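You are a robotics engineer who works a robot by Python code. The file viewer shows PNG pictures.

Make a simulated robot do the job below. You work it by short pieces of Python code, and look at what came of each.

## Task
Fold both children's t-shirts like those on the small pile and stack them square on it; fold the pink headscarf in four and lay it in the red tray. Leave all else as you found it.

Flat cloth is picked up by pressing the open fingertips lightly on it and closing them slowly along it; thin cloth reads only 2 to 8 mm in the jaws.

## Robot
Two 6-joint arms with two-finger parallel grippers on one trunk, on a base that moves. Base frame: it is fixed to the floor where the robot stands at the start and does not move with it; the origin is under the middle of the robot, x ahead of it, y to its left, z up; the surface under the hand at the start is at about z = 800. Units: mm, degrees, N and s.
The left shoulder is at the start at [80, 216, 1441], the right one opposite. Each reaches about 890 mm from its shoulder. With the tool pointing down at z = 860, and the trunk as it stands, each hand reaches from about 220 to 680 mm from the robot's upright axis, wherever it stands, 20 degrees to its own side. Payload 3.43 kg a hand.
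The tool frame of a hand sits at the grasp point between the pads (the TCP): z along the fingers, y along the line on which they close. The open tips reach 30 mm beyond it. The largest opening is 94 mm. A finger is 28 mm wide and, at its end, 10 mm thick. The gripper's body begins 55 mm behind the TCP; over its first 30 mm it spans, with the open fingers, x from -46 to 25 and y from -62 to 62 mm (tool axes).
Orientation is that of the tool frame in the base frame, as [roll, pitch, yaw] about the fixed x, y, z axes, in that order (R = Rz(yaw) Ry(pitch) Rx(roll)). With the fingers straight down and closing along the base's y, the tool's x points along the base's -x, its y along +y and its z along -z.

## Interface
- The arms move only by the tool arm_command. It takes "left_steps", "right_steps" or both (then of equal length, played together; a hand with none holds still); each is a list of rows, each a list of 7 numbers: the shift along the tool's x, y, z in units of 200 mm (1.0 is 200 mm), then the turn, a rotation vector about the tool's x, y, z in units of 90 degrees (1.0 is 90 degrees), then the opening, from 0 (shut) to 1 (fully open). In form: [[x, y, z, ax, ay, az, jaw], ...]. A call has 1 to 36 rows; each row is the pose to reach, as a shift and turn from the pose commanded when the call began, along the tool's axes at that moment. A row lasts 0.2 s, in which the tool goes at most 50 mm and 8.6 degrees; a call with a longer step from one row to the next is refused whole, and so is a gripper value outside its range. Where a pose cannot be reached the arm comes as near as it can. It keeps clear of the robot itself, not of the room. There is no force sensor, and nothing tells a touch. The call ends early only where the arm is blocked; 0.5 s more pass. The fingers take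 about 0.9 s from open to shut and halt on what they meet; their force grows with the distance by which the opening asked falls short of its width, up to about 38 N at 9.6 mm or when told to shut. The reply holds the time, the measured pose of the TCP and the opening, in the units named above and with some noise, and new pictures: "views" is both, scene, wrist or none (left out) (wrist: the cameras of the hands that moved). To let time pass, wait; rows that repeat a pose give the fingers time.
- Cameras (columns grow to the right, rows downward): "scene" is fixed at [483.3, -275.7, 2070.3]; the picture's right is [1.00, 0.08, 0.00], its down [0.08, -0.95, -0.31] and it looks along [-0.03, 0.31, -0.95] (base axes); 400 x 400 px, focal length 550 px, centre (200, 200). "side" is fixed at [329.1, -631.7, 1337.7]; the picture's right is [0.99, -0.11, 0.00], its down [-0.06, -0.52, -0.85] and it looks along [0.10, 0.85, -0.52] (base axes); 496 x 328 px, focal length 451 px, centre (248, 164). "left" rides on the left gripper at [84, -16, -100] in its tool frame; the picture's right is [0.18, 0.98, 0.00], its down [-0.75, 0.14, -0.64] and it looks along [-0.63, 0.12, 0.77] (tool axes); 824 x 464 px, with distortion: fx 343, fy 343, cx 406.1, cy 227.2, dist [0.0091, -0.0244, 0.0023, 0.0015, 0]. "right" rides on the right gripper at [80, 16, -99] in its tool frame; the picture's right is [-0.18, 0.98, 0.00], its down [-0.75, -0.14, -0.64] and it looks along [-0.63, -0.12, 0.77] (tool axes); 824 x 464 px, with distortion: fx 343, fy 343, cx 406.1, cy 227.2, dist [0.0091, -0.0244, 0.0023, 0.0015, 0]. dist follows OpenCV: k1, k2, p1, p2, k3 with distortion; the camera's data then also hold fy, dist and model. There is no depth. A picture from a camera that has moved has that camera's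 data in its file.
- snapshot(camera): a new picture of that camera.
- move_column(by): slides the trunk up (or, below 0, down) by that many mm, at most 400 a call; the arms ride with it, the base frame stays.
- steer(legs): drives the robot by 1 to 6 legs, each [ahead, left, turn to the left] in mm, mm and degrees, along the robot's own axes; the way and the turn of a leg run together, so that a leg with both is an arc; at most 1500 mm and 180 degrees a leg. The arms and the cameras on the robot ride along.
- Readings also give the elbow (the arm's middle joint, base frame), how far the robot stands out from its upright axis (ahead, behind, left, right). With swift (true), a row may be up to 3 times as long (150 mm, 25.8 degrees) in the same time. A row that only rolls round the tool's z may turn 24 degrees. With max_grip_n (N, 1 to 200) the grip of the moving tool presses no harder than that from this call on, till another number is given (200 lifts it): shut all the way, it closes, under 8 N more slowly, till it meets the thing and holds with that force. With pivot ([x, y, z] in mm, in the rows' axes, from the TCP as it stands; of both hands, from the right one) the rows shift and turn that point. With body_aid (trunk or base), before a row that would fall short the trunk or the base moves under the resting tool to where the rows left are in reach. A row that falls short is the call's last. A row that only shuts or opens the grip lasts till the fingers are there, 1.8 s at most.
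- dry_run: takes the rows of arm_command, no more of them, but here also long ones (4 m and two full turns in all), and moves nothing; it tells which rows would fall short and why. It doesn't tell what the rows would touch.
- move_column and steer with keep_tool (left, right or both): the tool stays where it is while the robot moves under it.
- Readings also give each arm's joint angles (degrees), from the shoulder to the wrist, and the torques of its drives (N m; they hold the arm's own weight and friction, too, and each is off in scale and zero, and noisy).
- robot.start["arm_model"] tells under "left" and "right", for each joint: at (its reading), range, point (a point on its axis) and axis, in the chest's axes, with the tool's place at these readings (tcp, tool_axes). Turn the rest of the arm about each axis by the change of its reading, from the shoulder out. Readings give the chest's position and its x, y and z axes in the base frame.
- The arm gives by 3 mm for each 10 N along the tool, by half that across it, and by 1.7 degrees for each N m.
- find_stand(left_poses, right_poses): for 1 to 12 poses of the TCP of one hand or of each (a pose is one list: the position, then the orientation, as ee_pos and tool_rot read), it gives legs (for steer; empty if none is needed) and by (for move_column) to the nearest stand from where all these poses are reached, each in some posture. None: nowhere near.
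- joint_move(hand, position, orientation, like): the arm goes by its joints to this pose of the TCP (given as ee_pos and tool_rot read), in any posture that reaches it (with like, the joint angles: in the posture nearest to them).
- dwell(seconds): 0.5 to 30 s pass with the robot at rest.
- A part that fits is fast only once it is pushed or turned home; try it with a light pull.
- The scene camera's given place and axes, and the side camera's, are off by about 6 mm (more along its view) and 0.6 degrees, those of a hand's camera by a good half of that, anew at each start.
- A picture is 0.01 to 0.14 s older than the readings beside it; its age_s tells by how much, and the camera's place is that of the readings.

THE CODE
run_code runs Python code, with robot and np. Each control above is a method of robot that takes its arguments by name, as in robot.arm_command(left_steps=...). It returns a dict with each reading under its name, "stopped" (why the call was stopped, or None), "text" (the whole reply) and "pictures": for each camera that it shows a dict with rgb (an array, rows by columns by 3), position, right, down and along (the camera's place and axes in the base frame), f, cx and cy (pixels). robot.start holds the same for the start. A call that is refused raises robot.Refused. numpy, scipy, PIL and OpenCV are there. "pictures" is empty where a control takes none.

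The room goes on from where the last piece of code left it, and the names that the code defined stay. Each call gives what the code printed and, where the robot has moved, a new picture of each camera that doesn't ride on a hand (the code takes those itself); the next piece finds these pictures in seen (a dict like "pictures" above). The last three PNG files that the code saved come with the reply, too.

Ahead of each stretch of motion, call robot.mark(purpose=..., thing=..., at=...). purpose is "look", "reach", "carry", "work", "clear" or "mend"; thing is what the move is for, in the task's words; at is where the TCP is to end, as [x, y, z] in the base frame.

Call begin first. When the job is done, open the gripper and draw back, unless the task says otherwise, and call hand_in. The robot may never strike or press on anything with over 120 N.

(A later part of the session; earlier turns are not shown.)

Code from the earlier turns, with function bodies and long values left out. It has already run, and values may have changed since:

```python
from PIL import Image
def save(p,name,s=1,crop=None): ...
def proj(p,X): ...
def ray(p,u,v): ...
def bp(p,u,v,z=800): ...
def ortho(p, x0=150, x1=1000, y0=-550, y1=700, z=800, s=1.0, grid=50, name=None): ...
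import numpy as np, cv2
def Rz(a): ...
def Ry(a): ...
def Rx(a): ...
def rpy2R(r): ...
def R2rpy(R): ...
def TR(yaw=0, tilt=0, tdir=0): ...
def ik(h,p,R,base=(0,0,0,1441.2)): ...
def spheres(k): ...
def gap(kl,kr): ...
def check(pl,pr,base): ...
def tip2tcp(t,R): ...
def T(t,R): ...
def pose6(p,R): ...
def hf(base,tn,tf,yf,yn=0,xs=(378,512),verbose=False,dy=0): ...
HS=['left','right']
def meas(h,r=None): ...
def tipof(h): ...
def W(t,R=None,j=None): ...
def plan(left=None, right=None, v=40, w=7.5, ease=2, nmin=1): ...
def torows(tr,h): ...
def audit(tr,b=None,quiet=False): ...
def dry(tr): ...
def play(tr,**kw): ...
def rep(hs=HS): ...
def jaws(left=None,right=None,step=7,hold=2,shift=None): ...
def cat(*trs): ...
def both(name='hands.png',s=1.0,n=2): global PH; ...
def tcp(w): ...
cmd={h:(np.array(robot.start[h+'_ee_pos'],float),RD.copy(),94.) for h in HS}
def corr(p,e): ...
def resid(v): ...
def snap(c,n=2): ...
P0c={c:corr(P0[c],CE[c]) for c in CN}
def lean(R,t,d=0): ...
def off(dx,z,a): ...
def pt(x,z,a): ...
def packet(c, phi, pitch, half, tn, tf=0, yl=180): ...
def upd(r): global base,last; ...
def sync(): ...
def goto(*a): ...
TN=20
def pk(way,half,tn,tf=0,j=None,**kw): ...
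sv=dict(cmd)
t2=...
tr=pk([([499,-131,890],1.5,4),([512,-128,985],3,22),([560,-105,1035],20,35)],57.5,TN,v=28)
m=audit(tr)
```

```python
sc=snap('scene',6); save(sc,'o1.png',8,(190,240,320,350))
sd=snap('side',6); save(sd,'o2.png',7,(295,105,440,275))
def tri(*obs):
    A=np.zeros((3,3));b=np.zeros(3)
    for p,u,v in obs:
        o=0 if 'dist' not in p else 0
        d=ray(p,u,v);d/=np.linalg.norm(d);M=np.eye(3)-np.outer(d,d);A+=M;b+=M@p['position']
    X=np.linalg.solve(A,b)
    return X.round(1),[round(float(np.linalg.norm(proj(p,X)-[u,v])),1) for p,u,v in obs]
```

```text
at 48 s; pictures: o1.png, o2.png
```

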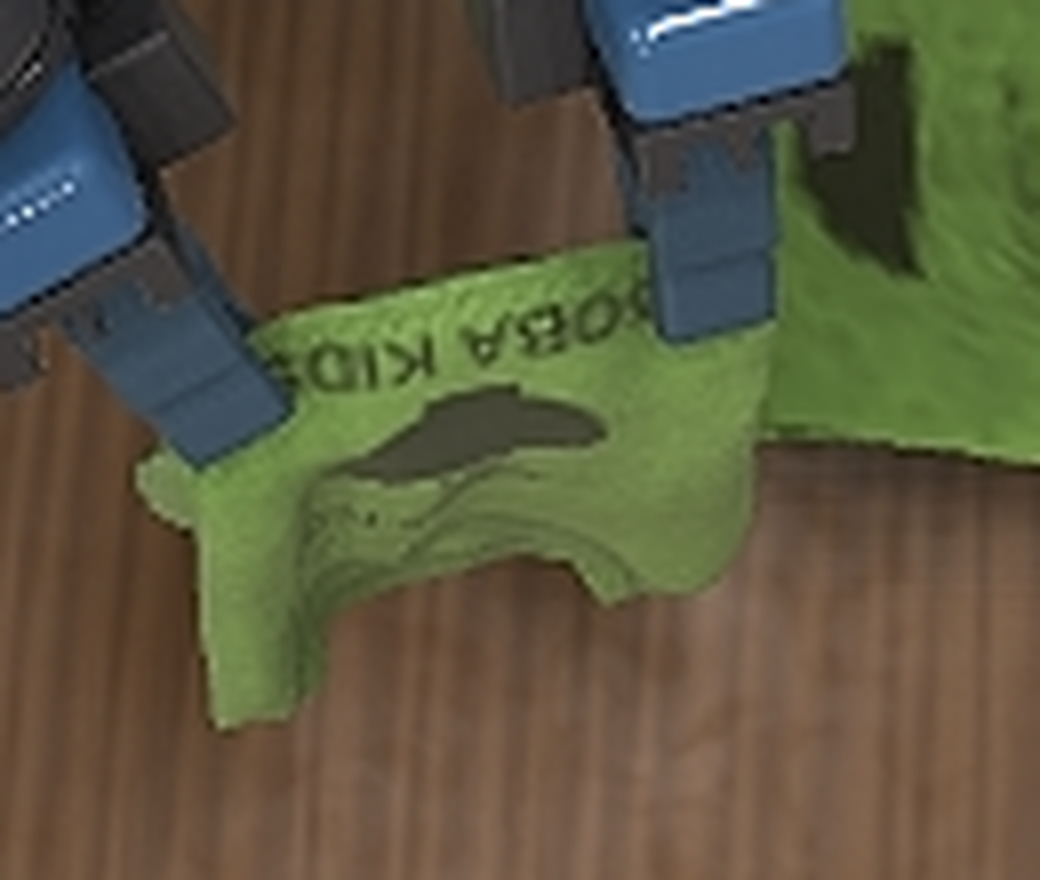

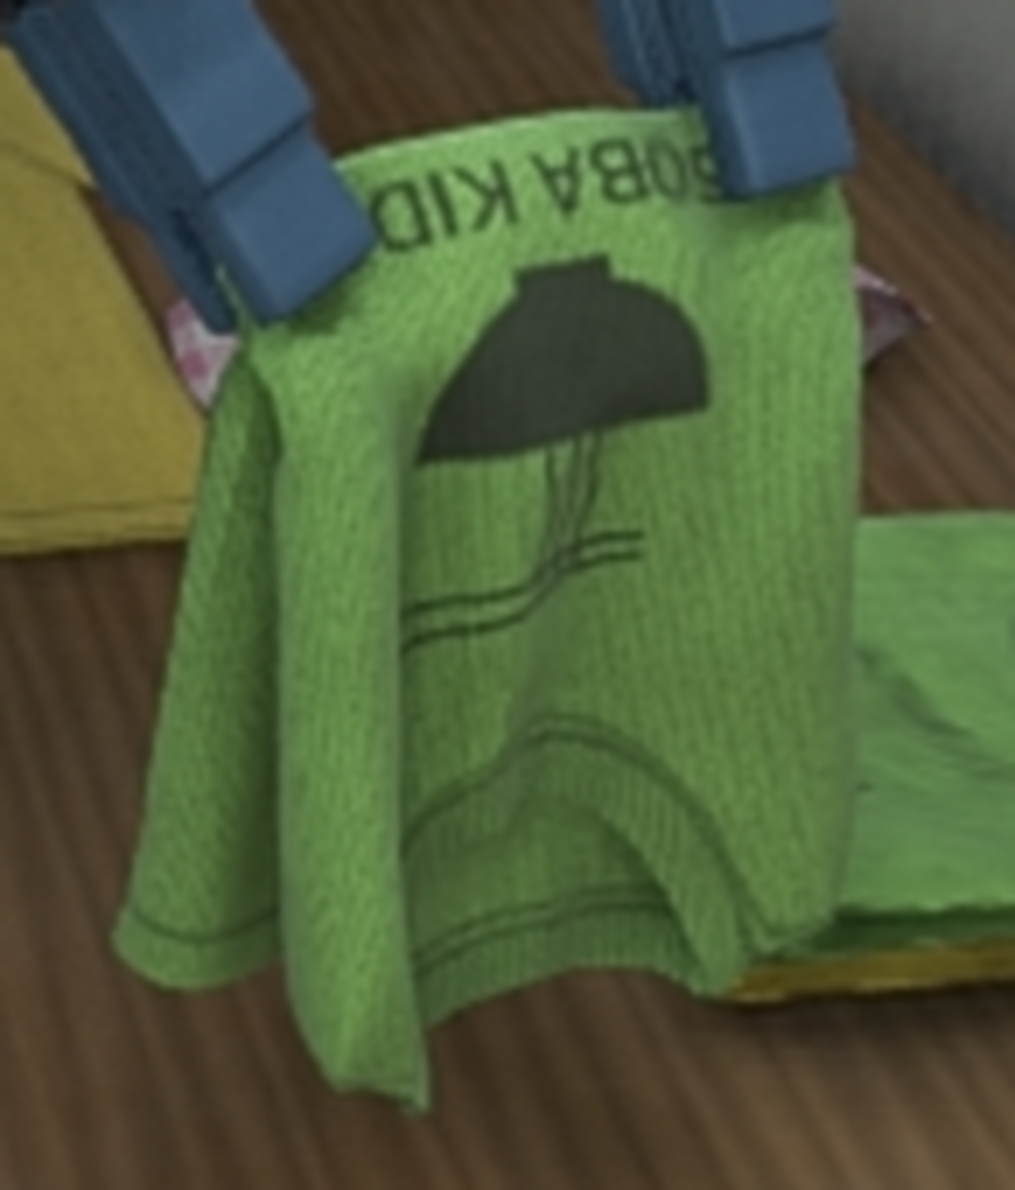

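```python
HALF=60.5
tr=pk([([690,-45,1042],60,46),([838,0,1028],92,52)],HALF,TN,v=30,ease=3)
m=audit(tr)
robot.mark(purpose='carry',thing='green t-shirt',at=[812,60,1046])
play(tr);both(s=1.5)
sc=snap('scene',6);sd=snap('side',6)
a=Image.fromarray(sc['rgb']).crop((260,190,400,340)).resize((840,900),Image.LANCZOS)
b=Image.fromarray(sd['rgb']).crop((346,80,496,270)).resize((750,950),Image.LANCZOS)
im=Image.new('RGB',(1590,950));im.paste(a,(0,0));im.paste(b,(840,0));im.save('o1.png')
```

```text
rows 15 margins L,R,gap [24. 10. 50.] at [ 0 14  1]
left tip [ 834.7   59.8 1028.5] err [-1.3 -0.7  0.4] rot 0.3 open 6.6 tq [0.43, 16.77, -0.62, 7.86, -0.48, 0.8, -0.05]
right tip [ 835.4  -60.7 1031.9] err [-1.  -0.2  0.9] rot 0.2 open 6.0 tq [0.28, 16.02, 0.0, 6.93, 0.08, 1.07, -0.14]
t 51.1 base (49.8, 49.7, -15.0, 1441.2)
at 52 s; pictures: scene, side, hands.png, o1.png
```

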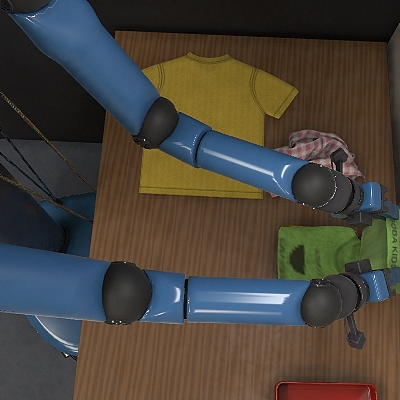

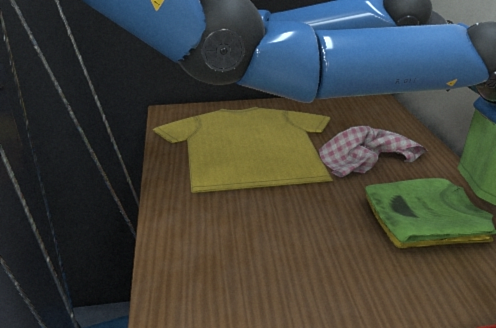

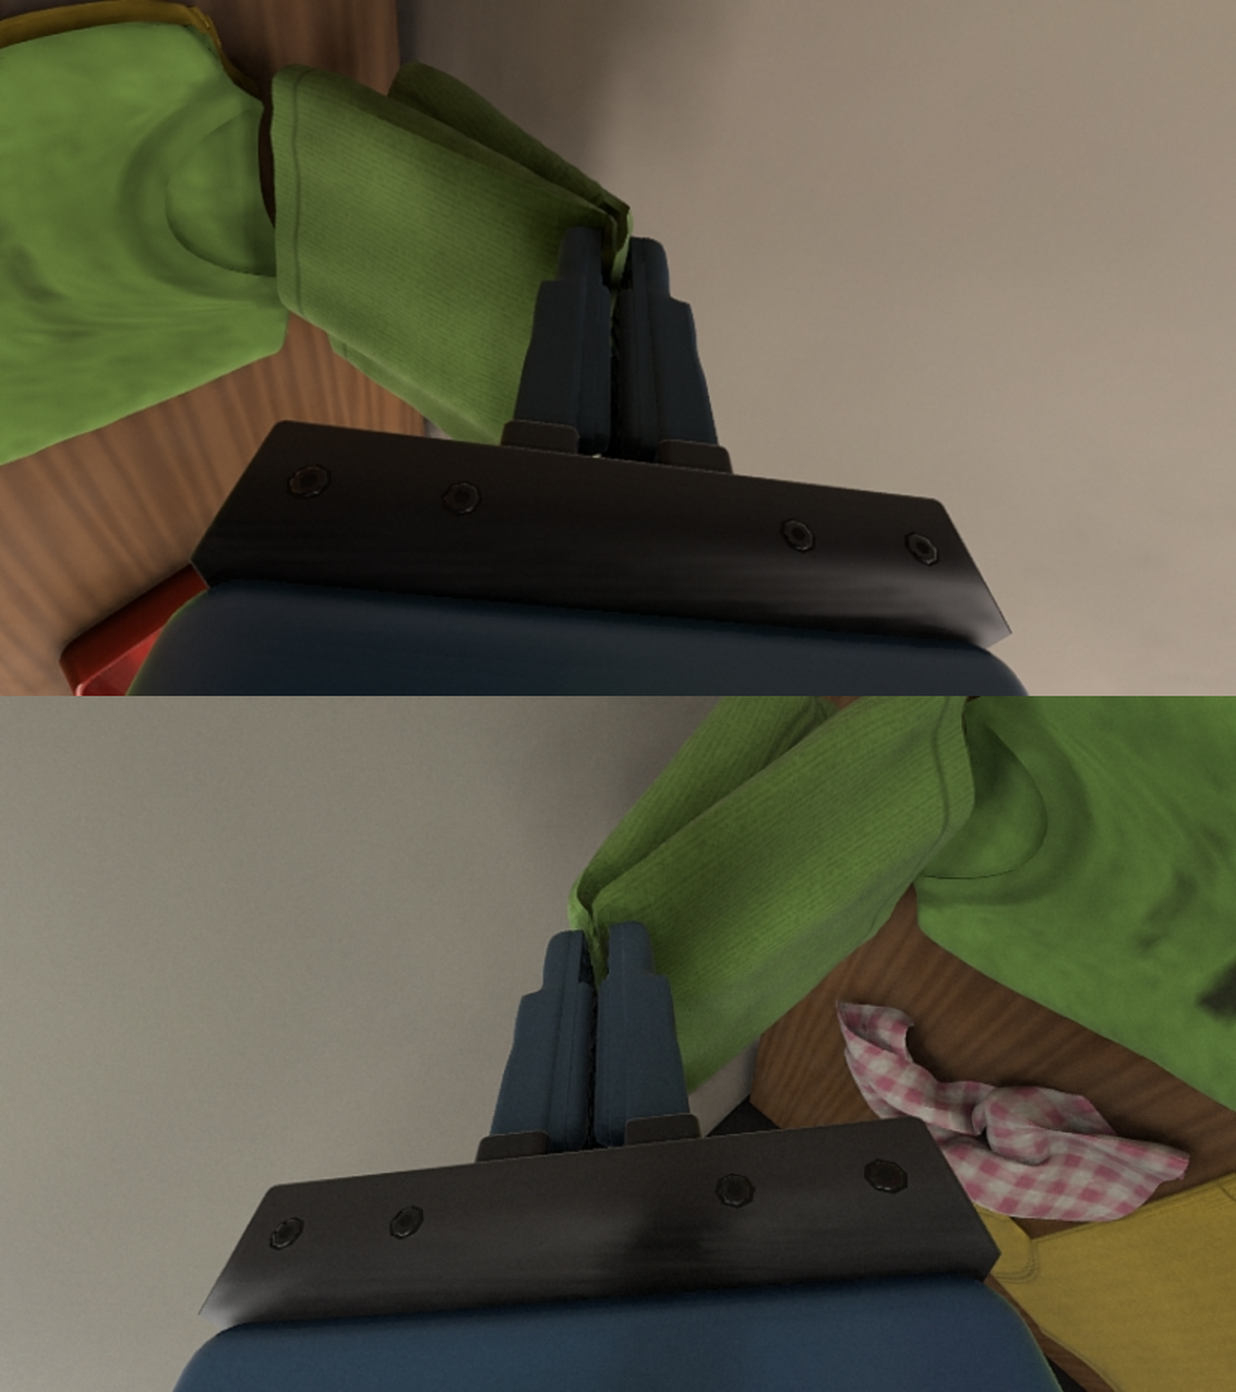

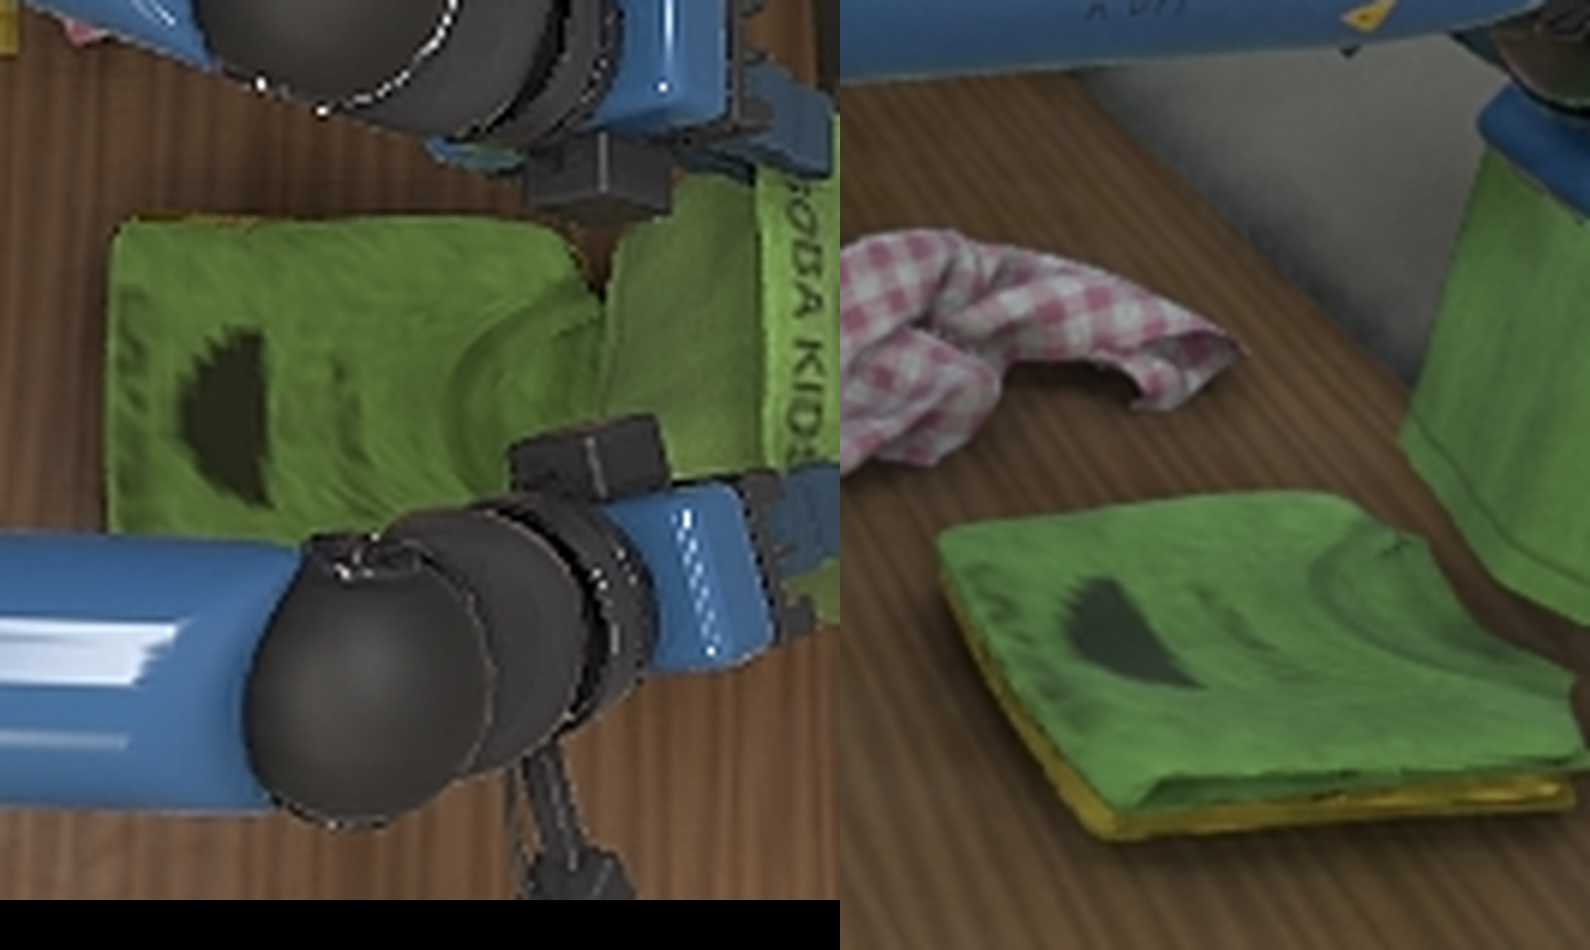

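```python
print(tri((PH['left'],183,50),(sc,363.3,228.3),(sd,458,168)))
tr=pk([([838,0,1005],92,52),([812,-1,988],92,52),([760,-2,941],92,53),([722,-3,904],92,54)],HALF,TN,v=18,ease=2)
m=audit(tr)
robot.mark(purpose='carry',thing='green t-shirt',at=[696,57,922])
play(tr);both(s=1.5)
def pileview(name='o1.png'):
    global sc,sd
    sc=snap('scene',6);sd=snap('side',6)
    a=Image.fromarray(sc['rgb']).crop((260,190,400,340)).resize((840,900),Image.LANCZOS)
    b=Image.fromarray(sd['rgb']).crop((346,100,496,270)).resize((750,850),Image.LANCZOS)
    im=Image.new('RGB',(1590,900));im.paste(a,(0,0));im.paste(b,(840,0));im.save(name)
pileview()
```

```text
(array([824.7,  70.7, 862.1]), [8.3, 1.4, 1.2])
rows 12 margins L,R,gap [49.  7. 57.] at [1 1 2]
left tip [718.9  56.7 904. ] err [-0.9 -0.9  0.1] rot 0.3 open 6.6 tq [0.64, 12.31, -0.53, 7.37, -0.61, 0.73, 0.0]
right tip [718.9 -63.4 907. ] err [-1.3  0.1  0.2] rot 0.2 open 6.0 tq [0.22, 11.95, 0.12, 6.41, 0.05, 0.86, -0.06]
t 54.9 base (49.6, 49.8, -15.0, 1441.2)
at 55 s; pictures: scene, side, hands.png, o1.png
```

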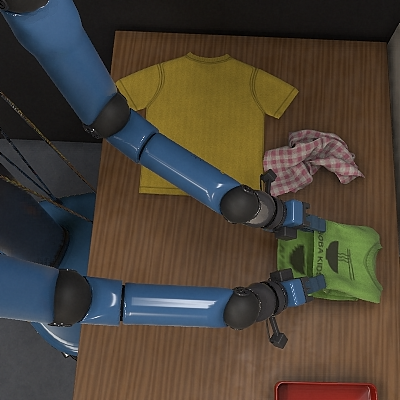

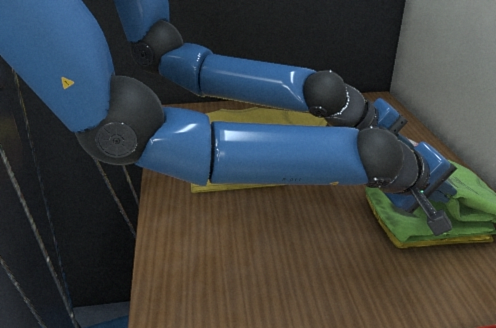

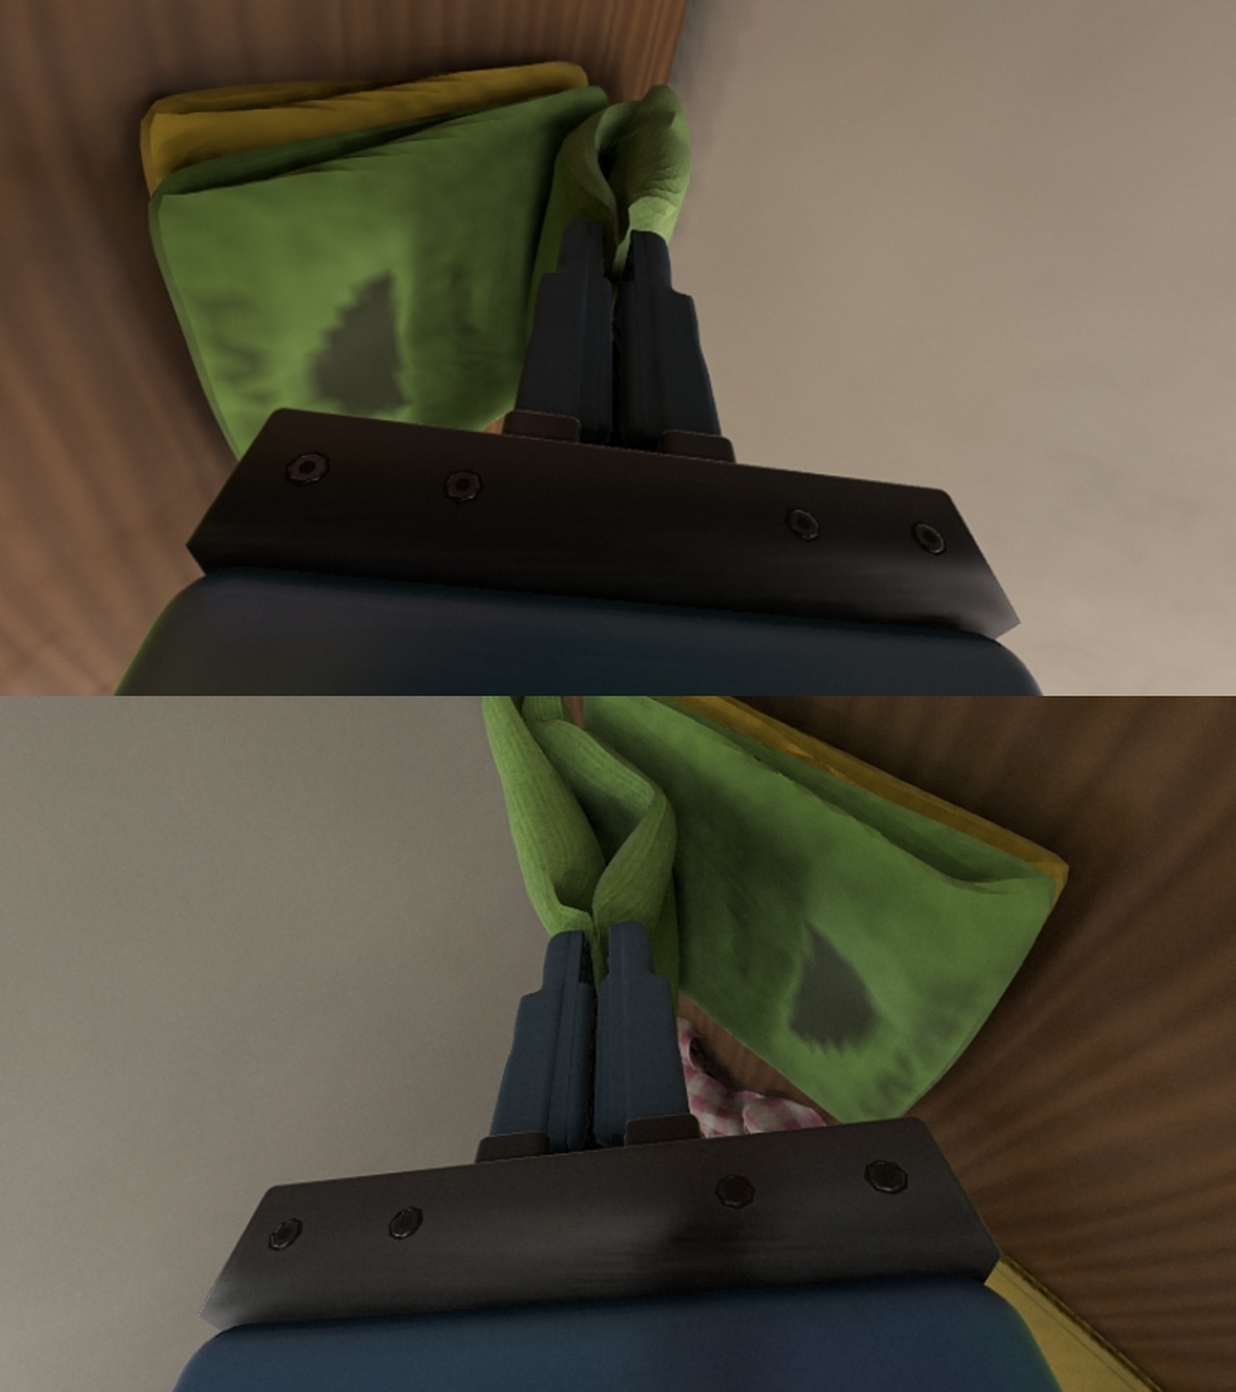

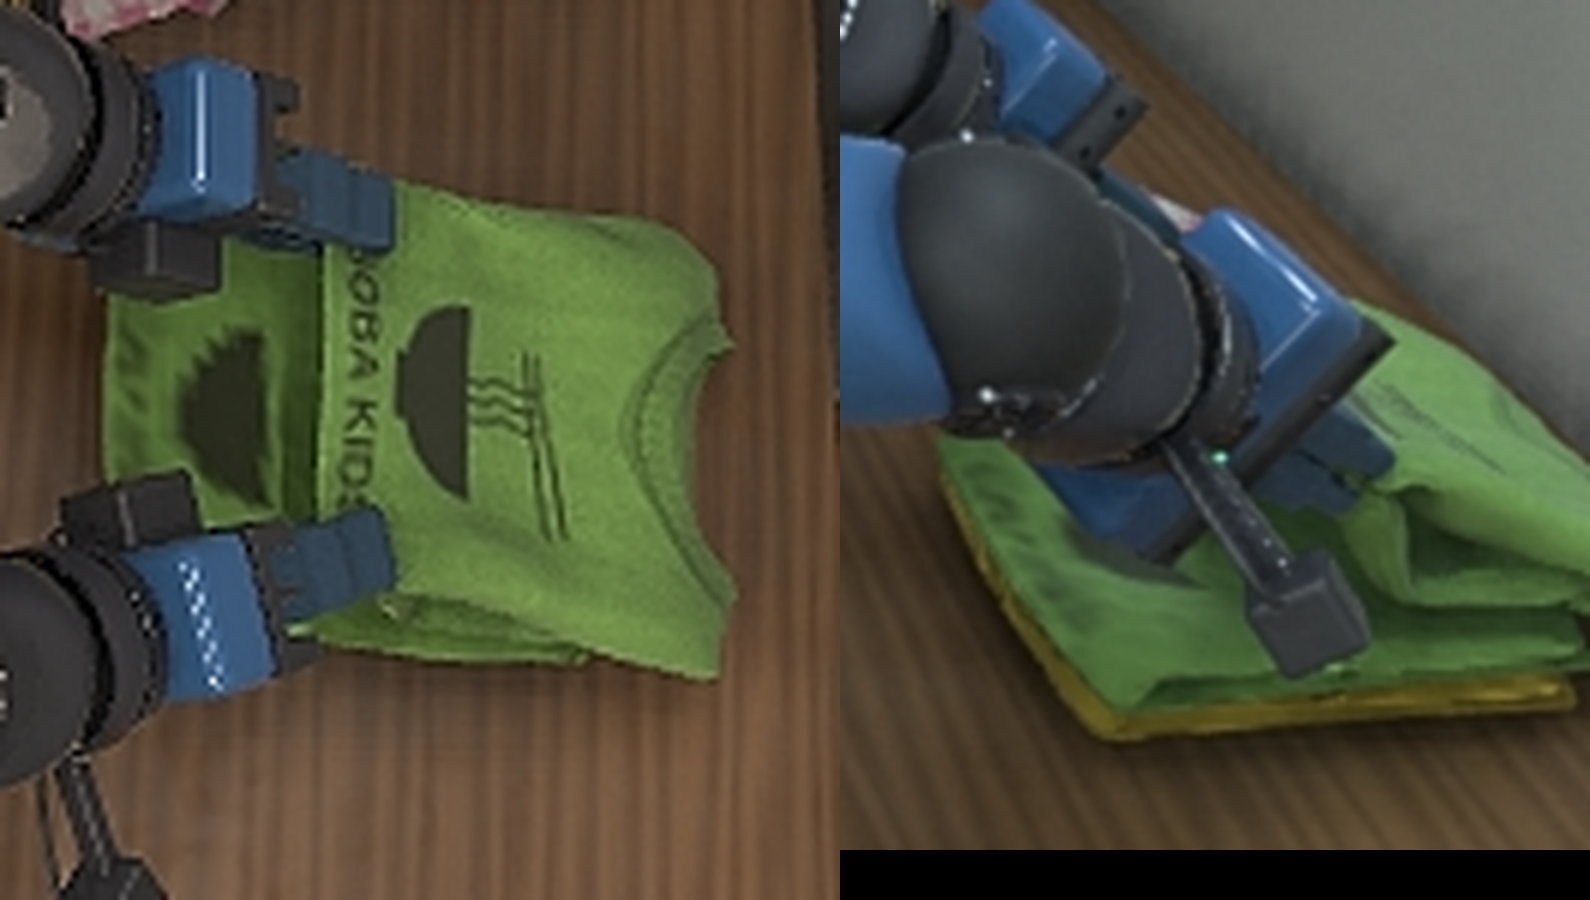

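```python
ims=[ortho(p,x0=600,x1=900,y0=-120,y1=120,z=z,s=2.6,grid=20) for p,z in [(P0c['scene'],833),(P0c['side'],833),(sc,860),(PH['left'],833)]]
Image.fromarray(np.vstack([np.hstack(ims[:2]),np.hstack(ims[2:])])).save('o2.png')
```

```text
at 55 s; pictures: o2.png
```

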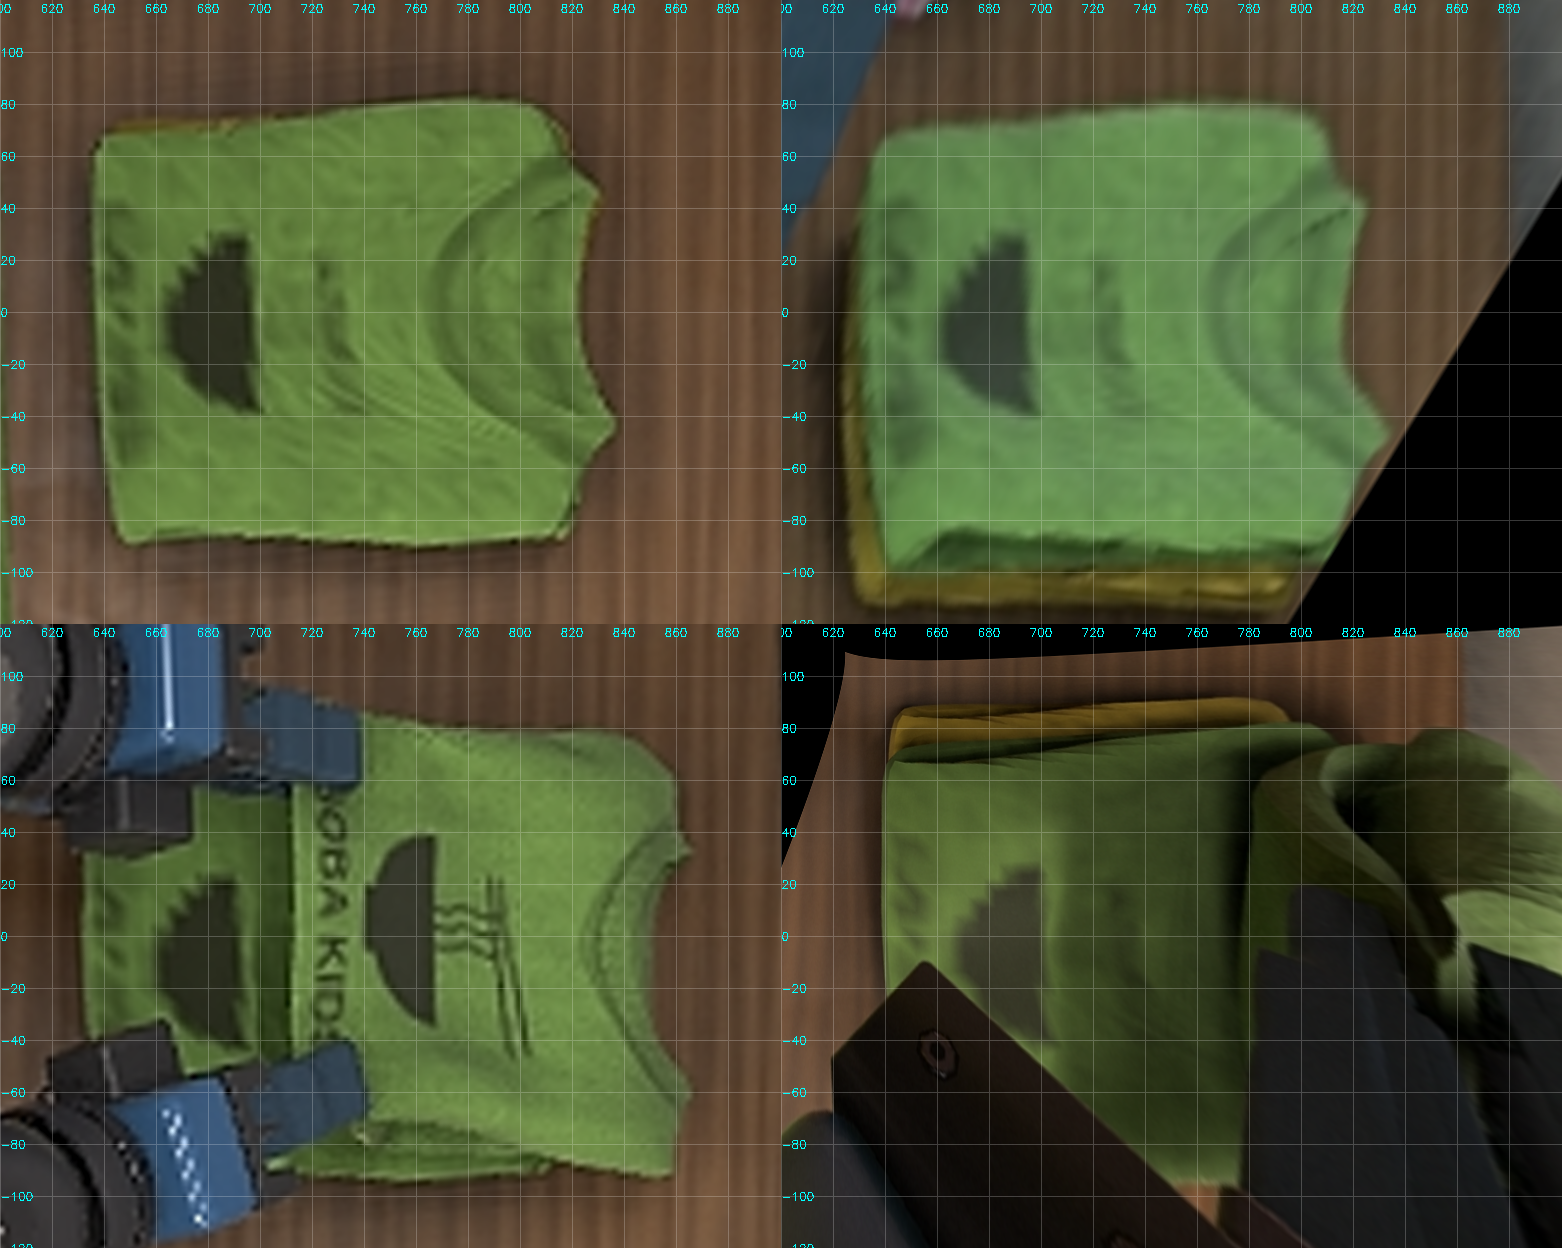

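```python
def lowest(h,p,R):
    sg=-1 if h=='left' else 1; o=cmd[h][2]/2
    pts=[(x,y,30) for x in(-14,14) for y in(-o-10,o+10)]+[(x,y,-55) for x in(-46,25) for y in(-62,62)]+[(84+a,16*sg+b,-105+c) for a in(-22,25) for b in(-22,22) for c in(-22,22)]
    X=np.array([p+R@np.array(q,float) for q in pts]); return X[:4][X[:4,2].argmin()].round(),X[4:8][X[4:8,2].argmin()].round(),X[8:][X[8:,2].argmin()].round()
tr=pk([([690,-5.5,873],92.3,55),([663,-7,855],92.5,55)],HALF,TN,v=14,ease=2)
m=audit(tr)
for h in HS: print(h,lowest(h,*tr[h][-1][:2]))
robot.mark(purpose='carry',thing='green t-shirt',at=[636,52,872])
play(tr);both(s=1.5);pileview()
ortho(sc,x0=600,x1=900,y0=-120,y1=120,z=858,s=3,grid=20,name='o2.png');
```

```text
rows 8 margins L,R,gap [54. 26. 57.] at [5 1 1]
left (array([655.,  39., 847.]), array([557.,   3., 853.]), array([543., 110., 889.]))
right (array([660., -81., 847.]), array([ 570., -124.,  848.]), array([ 590., -212.,  866.]))
left tip [659.4  52.7 855.8] err [-1.  -0.9  0.7] rot 0.4 open 6.6 tq [0.25, 9.12, -0.62, 7.11, -0.6, 0.28, -0.04]
right tip [661.2 -68.3 858.9] err [-0.6 -0.7  1.1] rot 0.1 open 6.0 tq [0.24, 9.27, -0.21, 6.31, 0.09, 0.95, -0.16]
t 56.9 base (49.5, 49.8, -15.0, 1441.2)
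at 57 s; pictures: scene, side, hands.png, o1.png, o2.png
```

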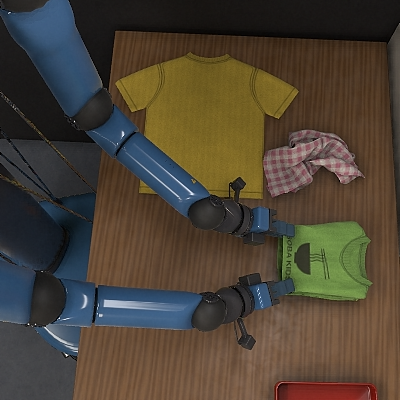

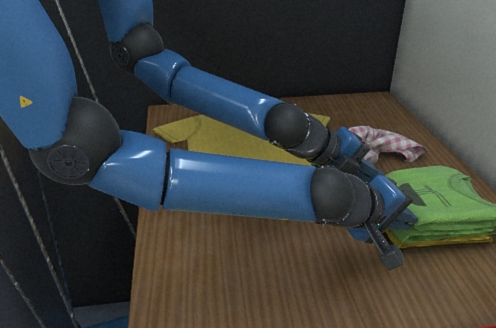

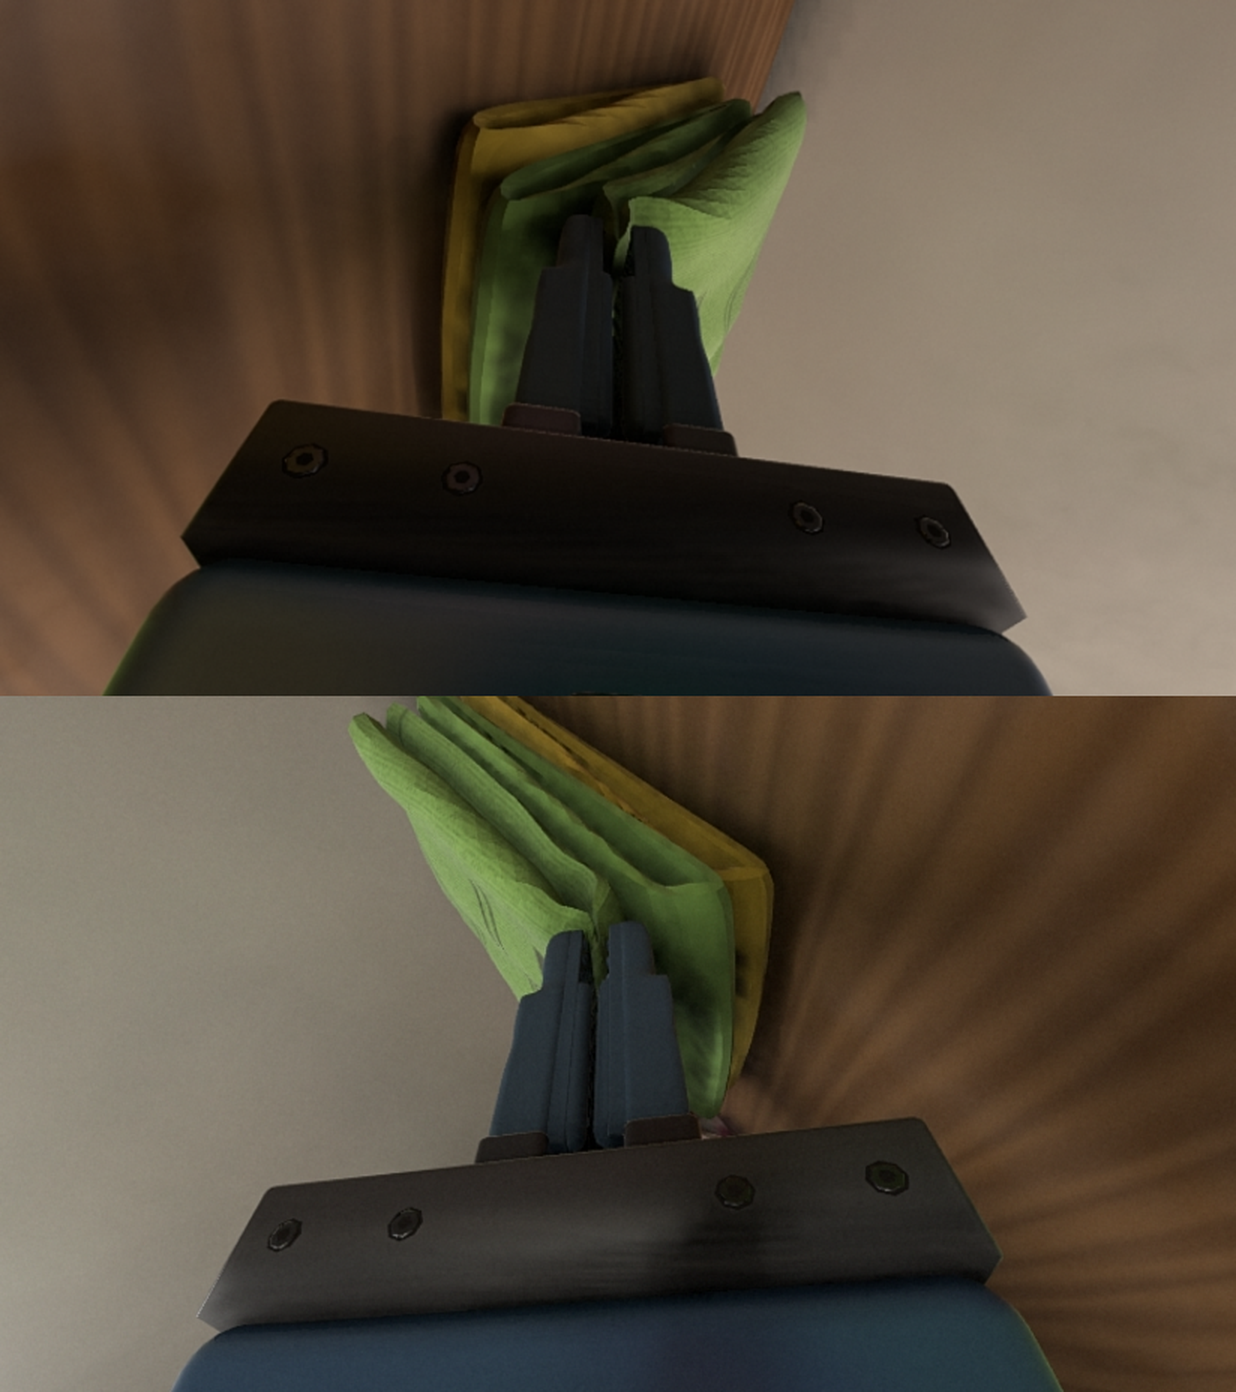

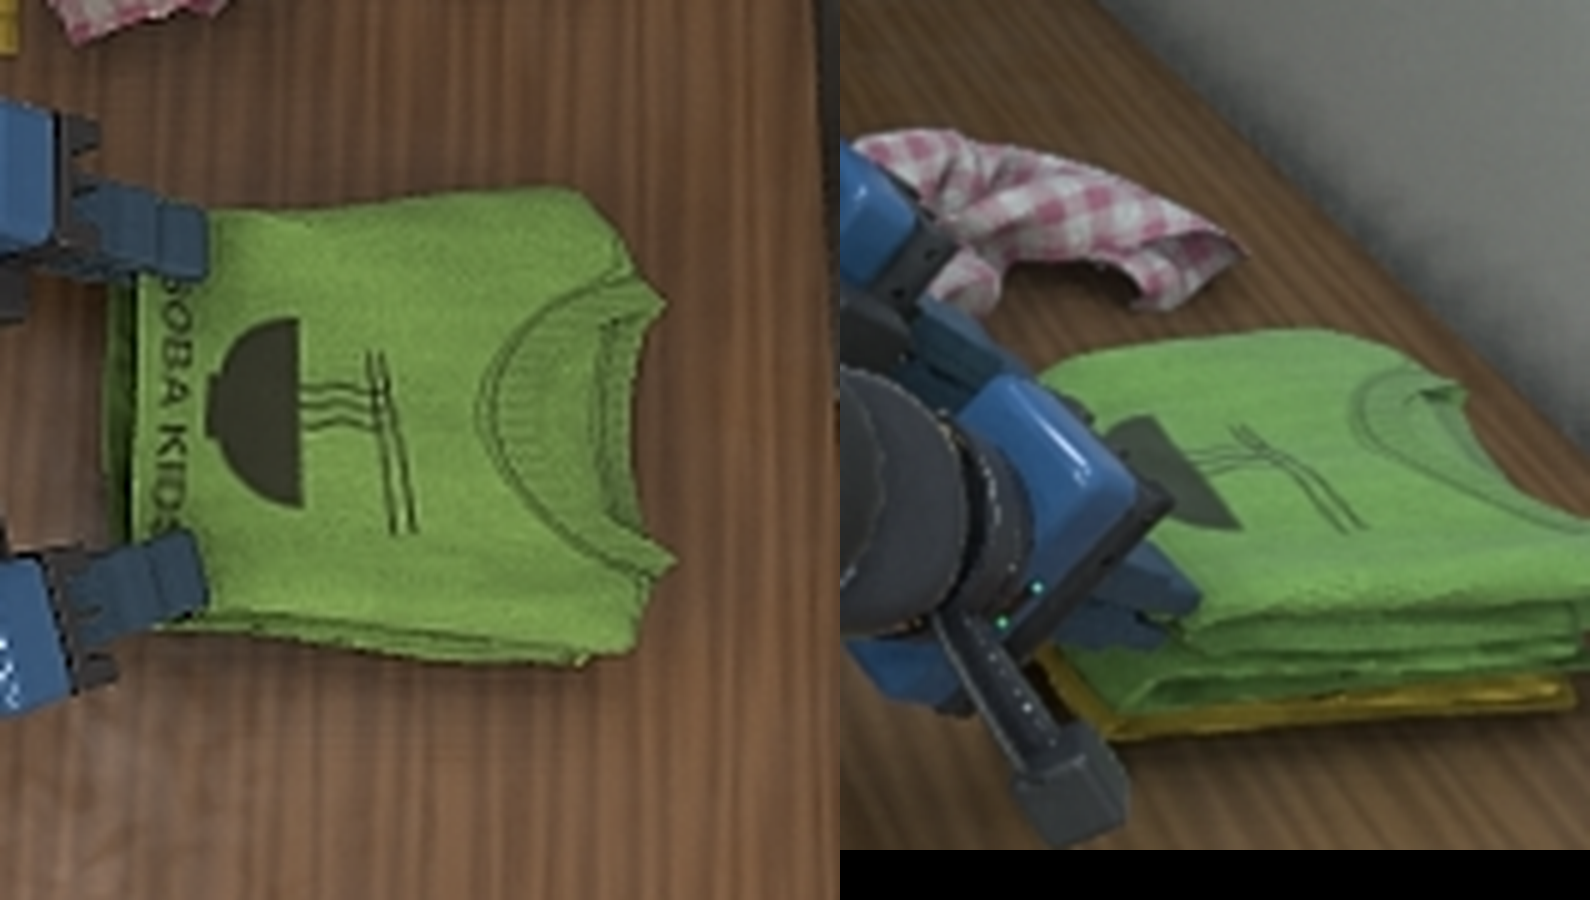

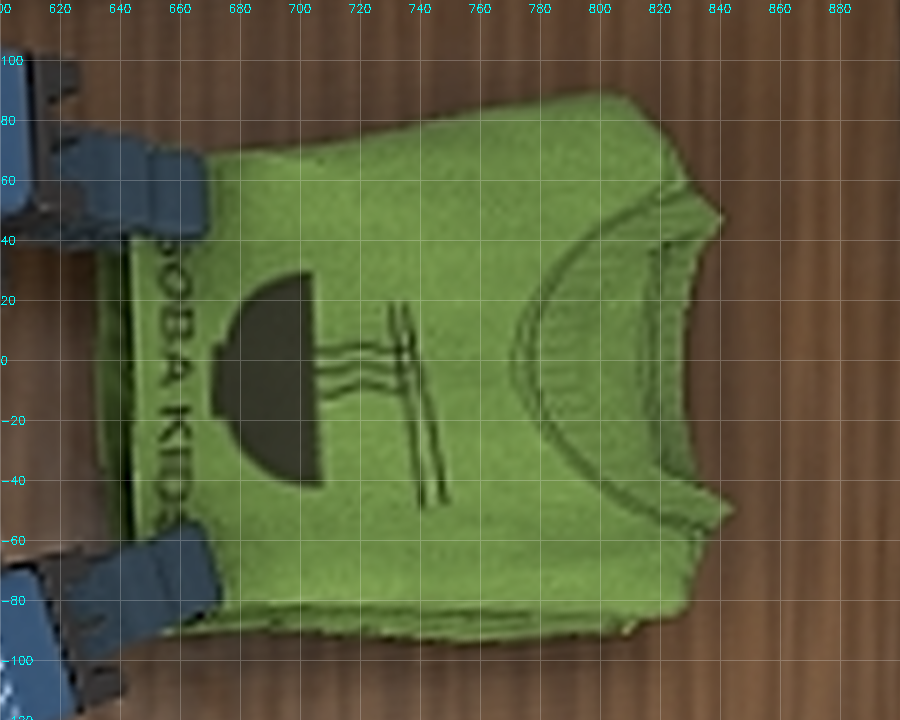

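```python
def rel(h,d,R=None,j=None): return W(tipof(h)+np.array(d,float),R,j)
tr=plan(left=[rel('left',[-6,0,-1])],right=[rel('right',[-6,0,-1])],v=5,ease=0)
play(tr)
robot.mark(purpose='clear',thing='green t-shirt',at=[570,70,900])
t1=plan(left=[rel('left',[1,0,4],None,28)],right=[rel('right',[1,0,4],None,28)],nmin=3,ease=0)
t1={h:t1[h]+[t1[h][-1]] for h in t1}
play(t1)
# draw back, and on the way turn the hands to how they will meet the yellow shirt after the drive
nb=(50,200,0.)
def pre(t,R,nb,j=None):
    Q=Rz(base[2]-nb[2]); return W(Q@(np.array(t,float)-[nb[0],nb[1],0])+[base[0],base[1],0],Q@R,j)
RLy=TR(-88.1);RRy=TR(91.9)
tr=plan(left=[rel('left',[-40,0,3]),rel('left',[-62,8,35],lean(RLy,35,0),30),pre([605,390,900],lean(RLy,15,0),nb,32)],
        right=[rel('right',[-40,0,3]),rel('right',[-72,-8,35],lean(RRy,35,0),30),pre([560,130,900],lean(RRy,10,0),nb,32)],v=36)
m=audit(tr); play(tr)
pileview()
```

```text
left tip [653.1  53.  854.7] err [-1.3 -0.6  0.6] rot 0.4 open 6.6 tq [0.23, 8.66, -0.5, 7.07, -0.57, 0.3, -0.01]
right tip [654.8 -67.8 857.2] err [-1.  -0.2  0.4] rot 0.1 open 6.0 tq [0.07, 9.39, 0.01, 6.17, 0.14, 0.87, -0.17]
t 57.7 base (49.3, 49.7, -15.0, 1441.2)
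left tip [654.2  53.2 858.7] err [-1.2 -0.2  0.6] rot 0.2 open 28.2 tq [-0.51, 9.15, -0.58, 6.42, -0.51, 0.48, -0.05]
right tip [655.7 -67.8 861.5] err [-1.1 -0.   0.8] rot 0.4 open 27.9 tq [0.04, 8.93, -0.01, 6.62, 0.12, 0.73, -0.03]
t 58.9 base (49.5, 49.9, -15.0, 1441.2)
rows 12 margins L,R,gap [27. 20. 37.] at [11 11  5]
left tip [633.7  89.7 900.5] err [-1.1  0.   0.5] rot 0.1 open 32.1 tq [-0.49, 11.85, -0.49, 6.89, -0.1, 0.45, -0.03]
right tip [ 523.2 -149.9  900. ] err [-1.  -0.1 -0. ] rot 0.3 open 32.1 tq [-0.83, 9.05, -0.14, 5.9, -0.17, 0.29, -0.05]
t 62.0 base (49.5, 49.9, -15.0, 1441.2)
at 62 s; pictures: scene, side, o1.png
```

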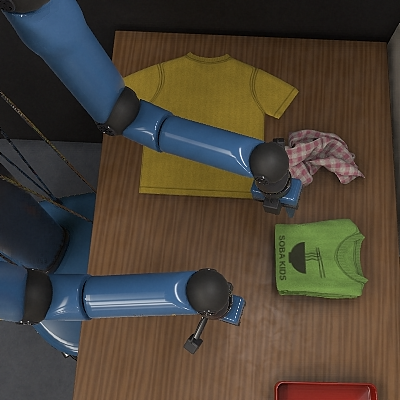

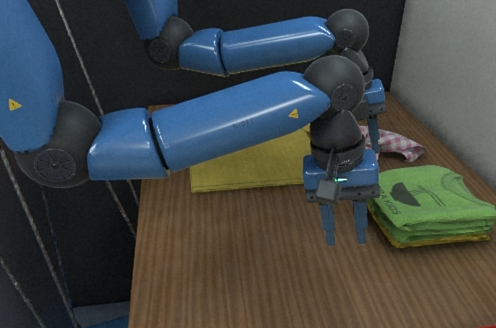

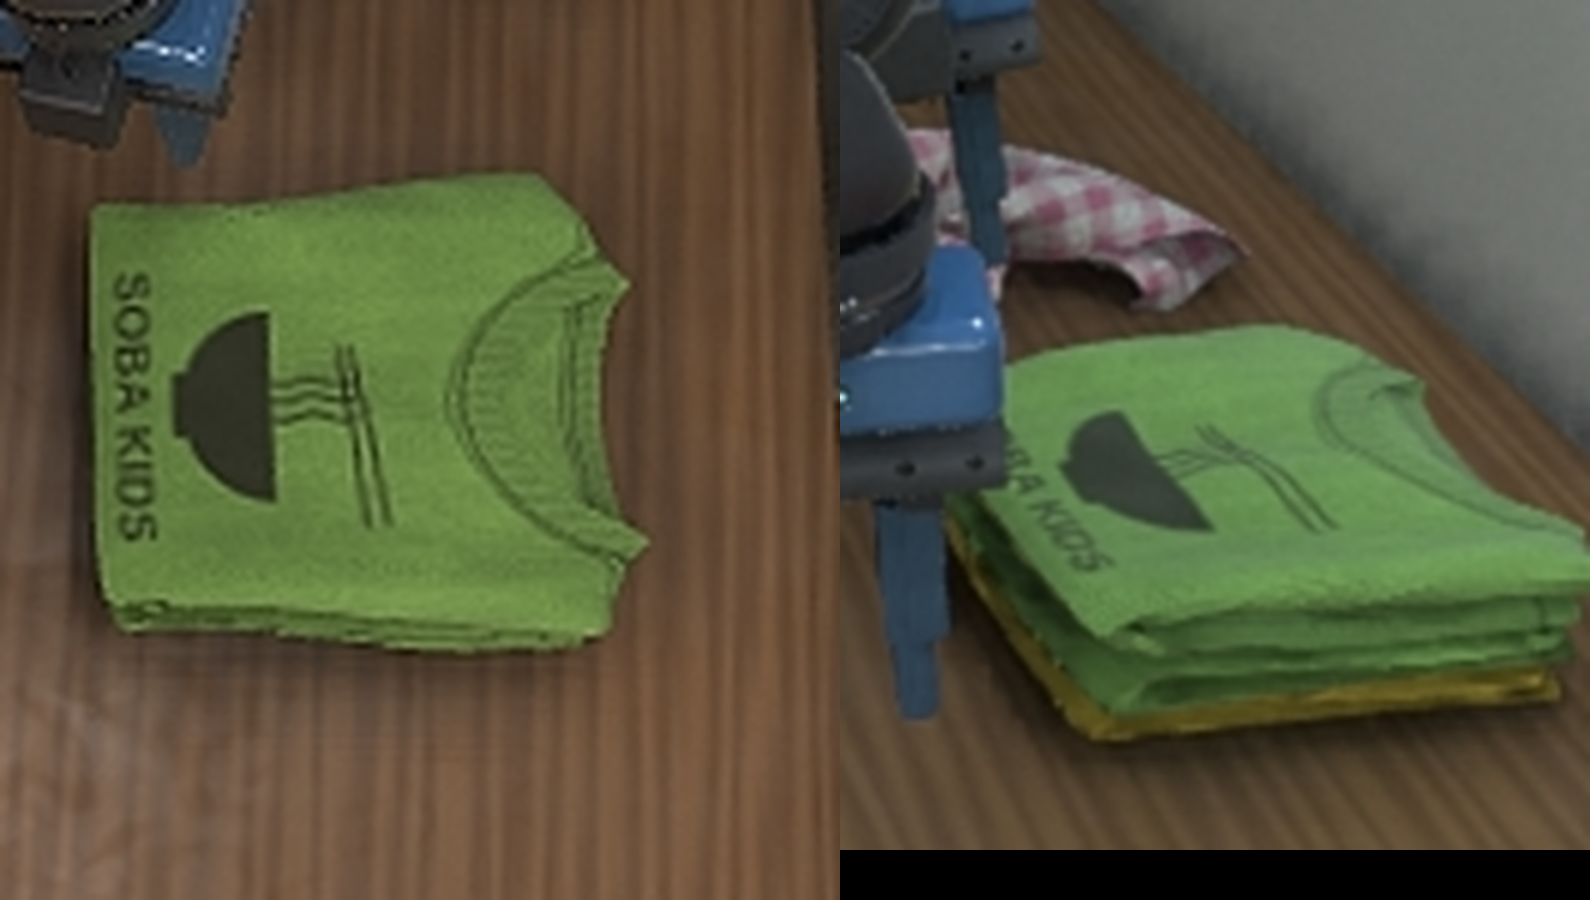

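```python
O=np.array([447.1,137.1]);U=np.array([-0.033,0.9995]);V=np.array([0.9995,0.033])
def Y(v,u,z): return [*(O+v*V+u*U),z]
robot.mark(purpose='reach',thing='yellow t-shirt',at=[636,429,865])
goto(50,200,0)
tr=plan(left=[W(Y(199,285,835),RLy)],right=[W(Y(126,17,835),RRy)],v=35)
m=audit(tr);print(check(T(Y(199,285,800),RLy),T(Y(126,17,800),RRy),base))
play(tr);both()
a=ortho(PH['left'],x0=500,x1=720,y0=340,y1=540,z=803,s=3.3,grid=20)
b=ortho(PH['right'],x0=480,x1=700,y0=80,y1=280,z=803,s=3.3,grid=20)
Image.fromarray(np.hstack([a,b])).save('o2.png')
```

```text
stopped None
left tip [604.5 384.7 901. ] err [-1.2  1.   1. ] rot 0.1 open 32.1 tq [-0.14, 12.63, -0.47, 6.64, -0.15, 0.27, -0.03]
right tip [559.2 124.7 900.1] err [-1.2  0.8  0.1] rot 0.4 open 32.1 tq [-0.24, 8.47, 0.06, 6.21, -0.04, 0.36, -0.07]
t 63.8 base (50.3, 194.7, -0.1, 1441.2)
rows 5 margins L,R,gap [ 24.  21. 165.] at [4 0 0]
(np.float64(13.471549475490747), np.float64(24.56794286641815), np.float64(179.60950894178313))
left tip [636.2 430.4 834.7] err [-0.3  2.  -0.3] rot 0.3 open 32.1 tq [0.29, 17.0, -0.56, 6.35, 0.0, 0.12, -0.1]
right tip [573.1 160.8 835.9] err [0.4 2.6 0.9] rot 0.4 open 32.1 tq [-0.39, 10.68, -0.01, 5.98, -0.09, -0.07, -0.12]
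t 65.9 base (49.8, 200.1, 0.0, 1441.2)
at 66 s; pictures: scene, side, hands.png, o2.png
```

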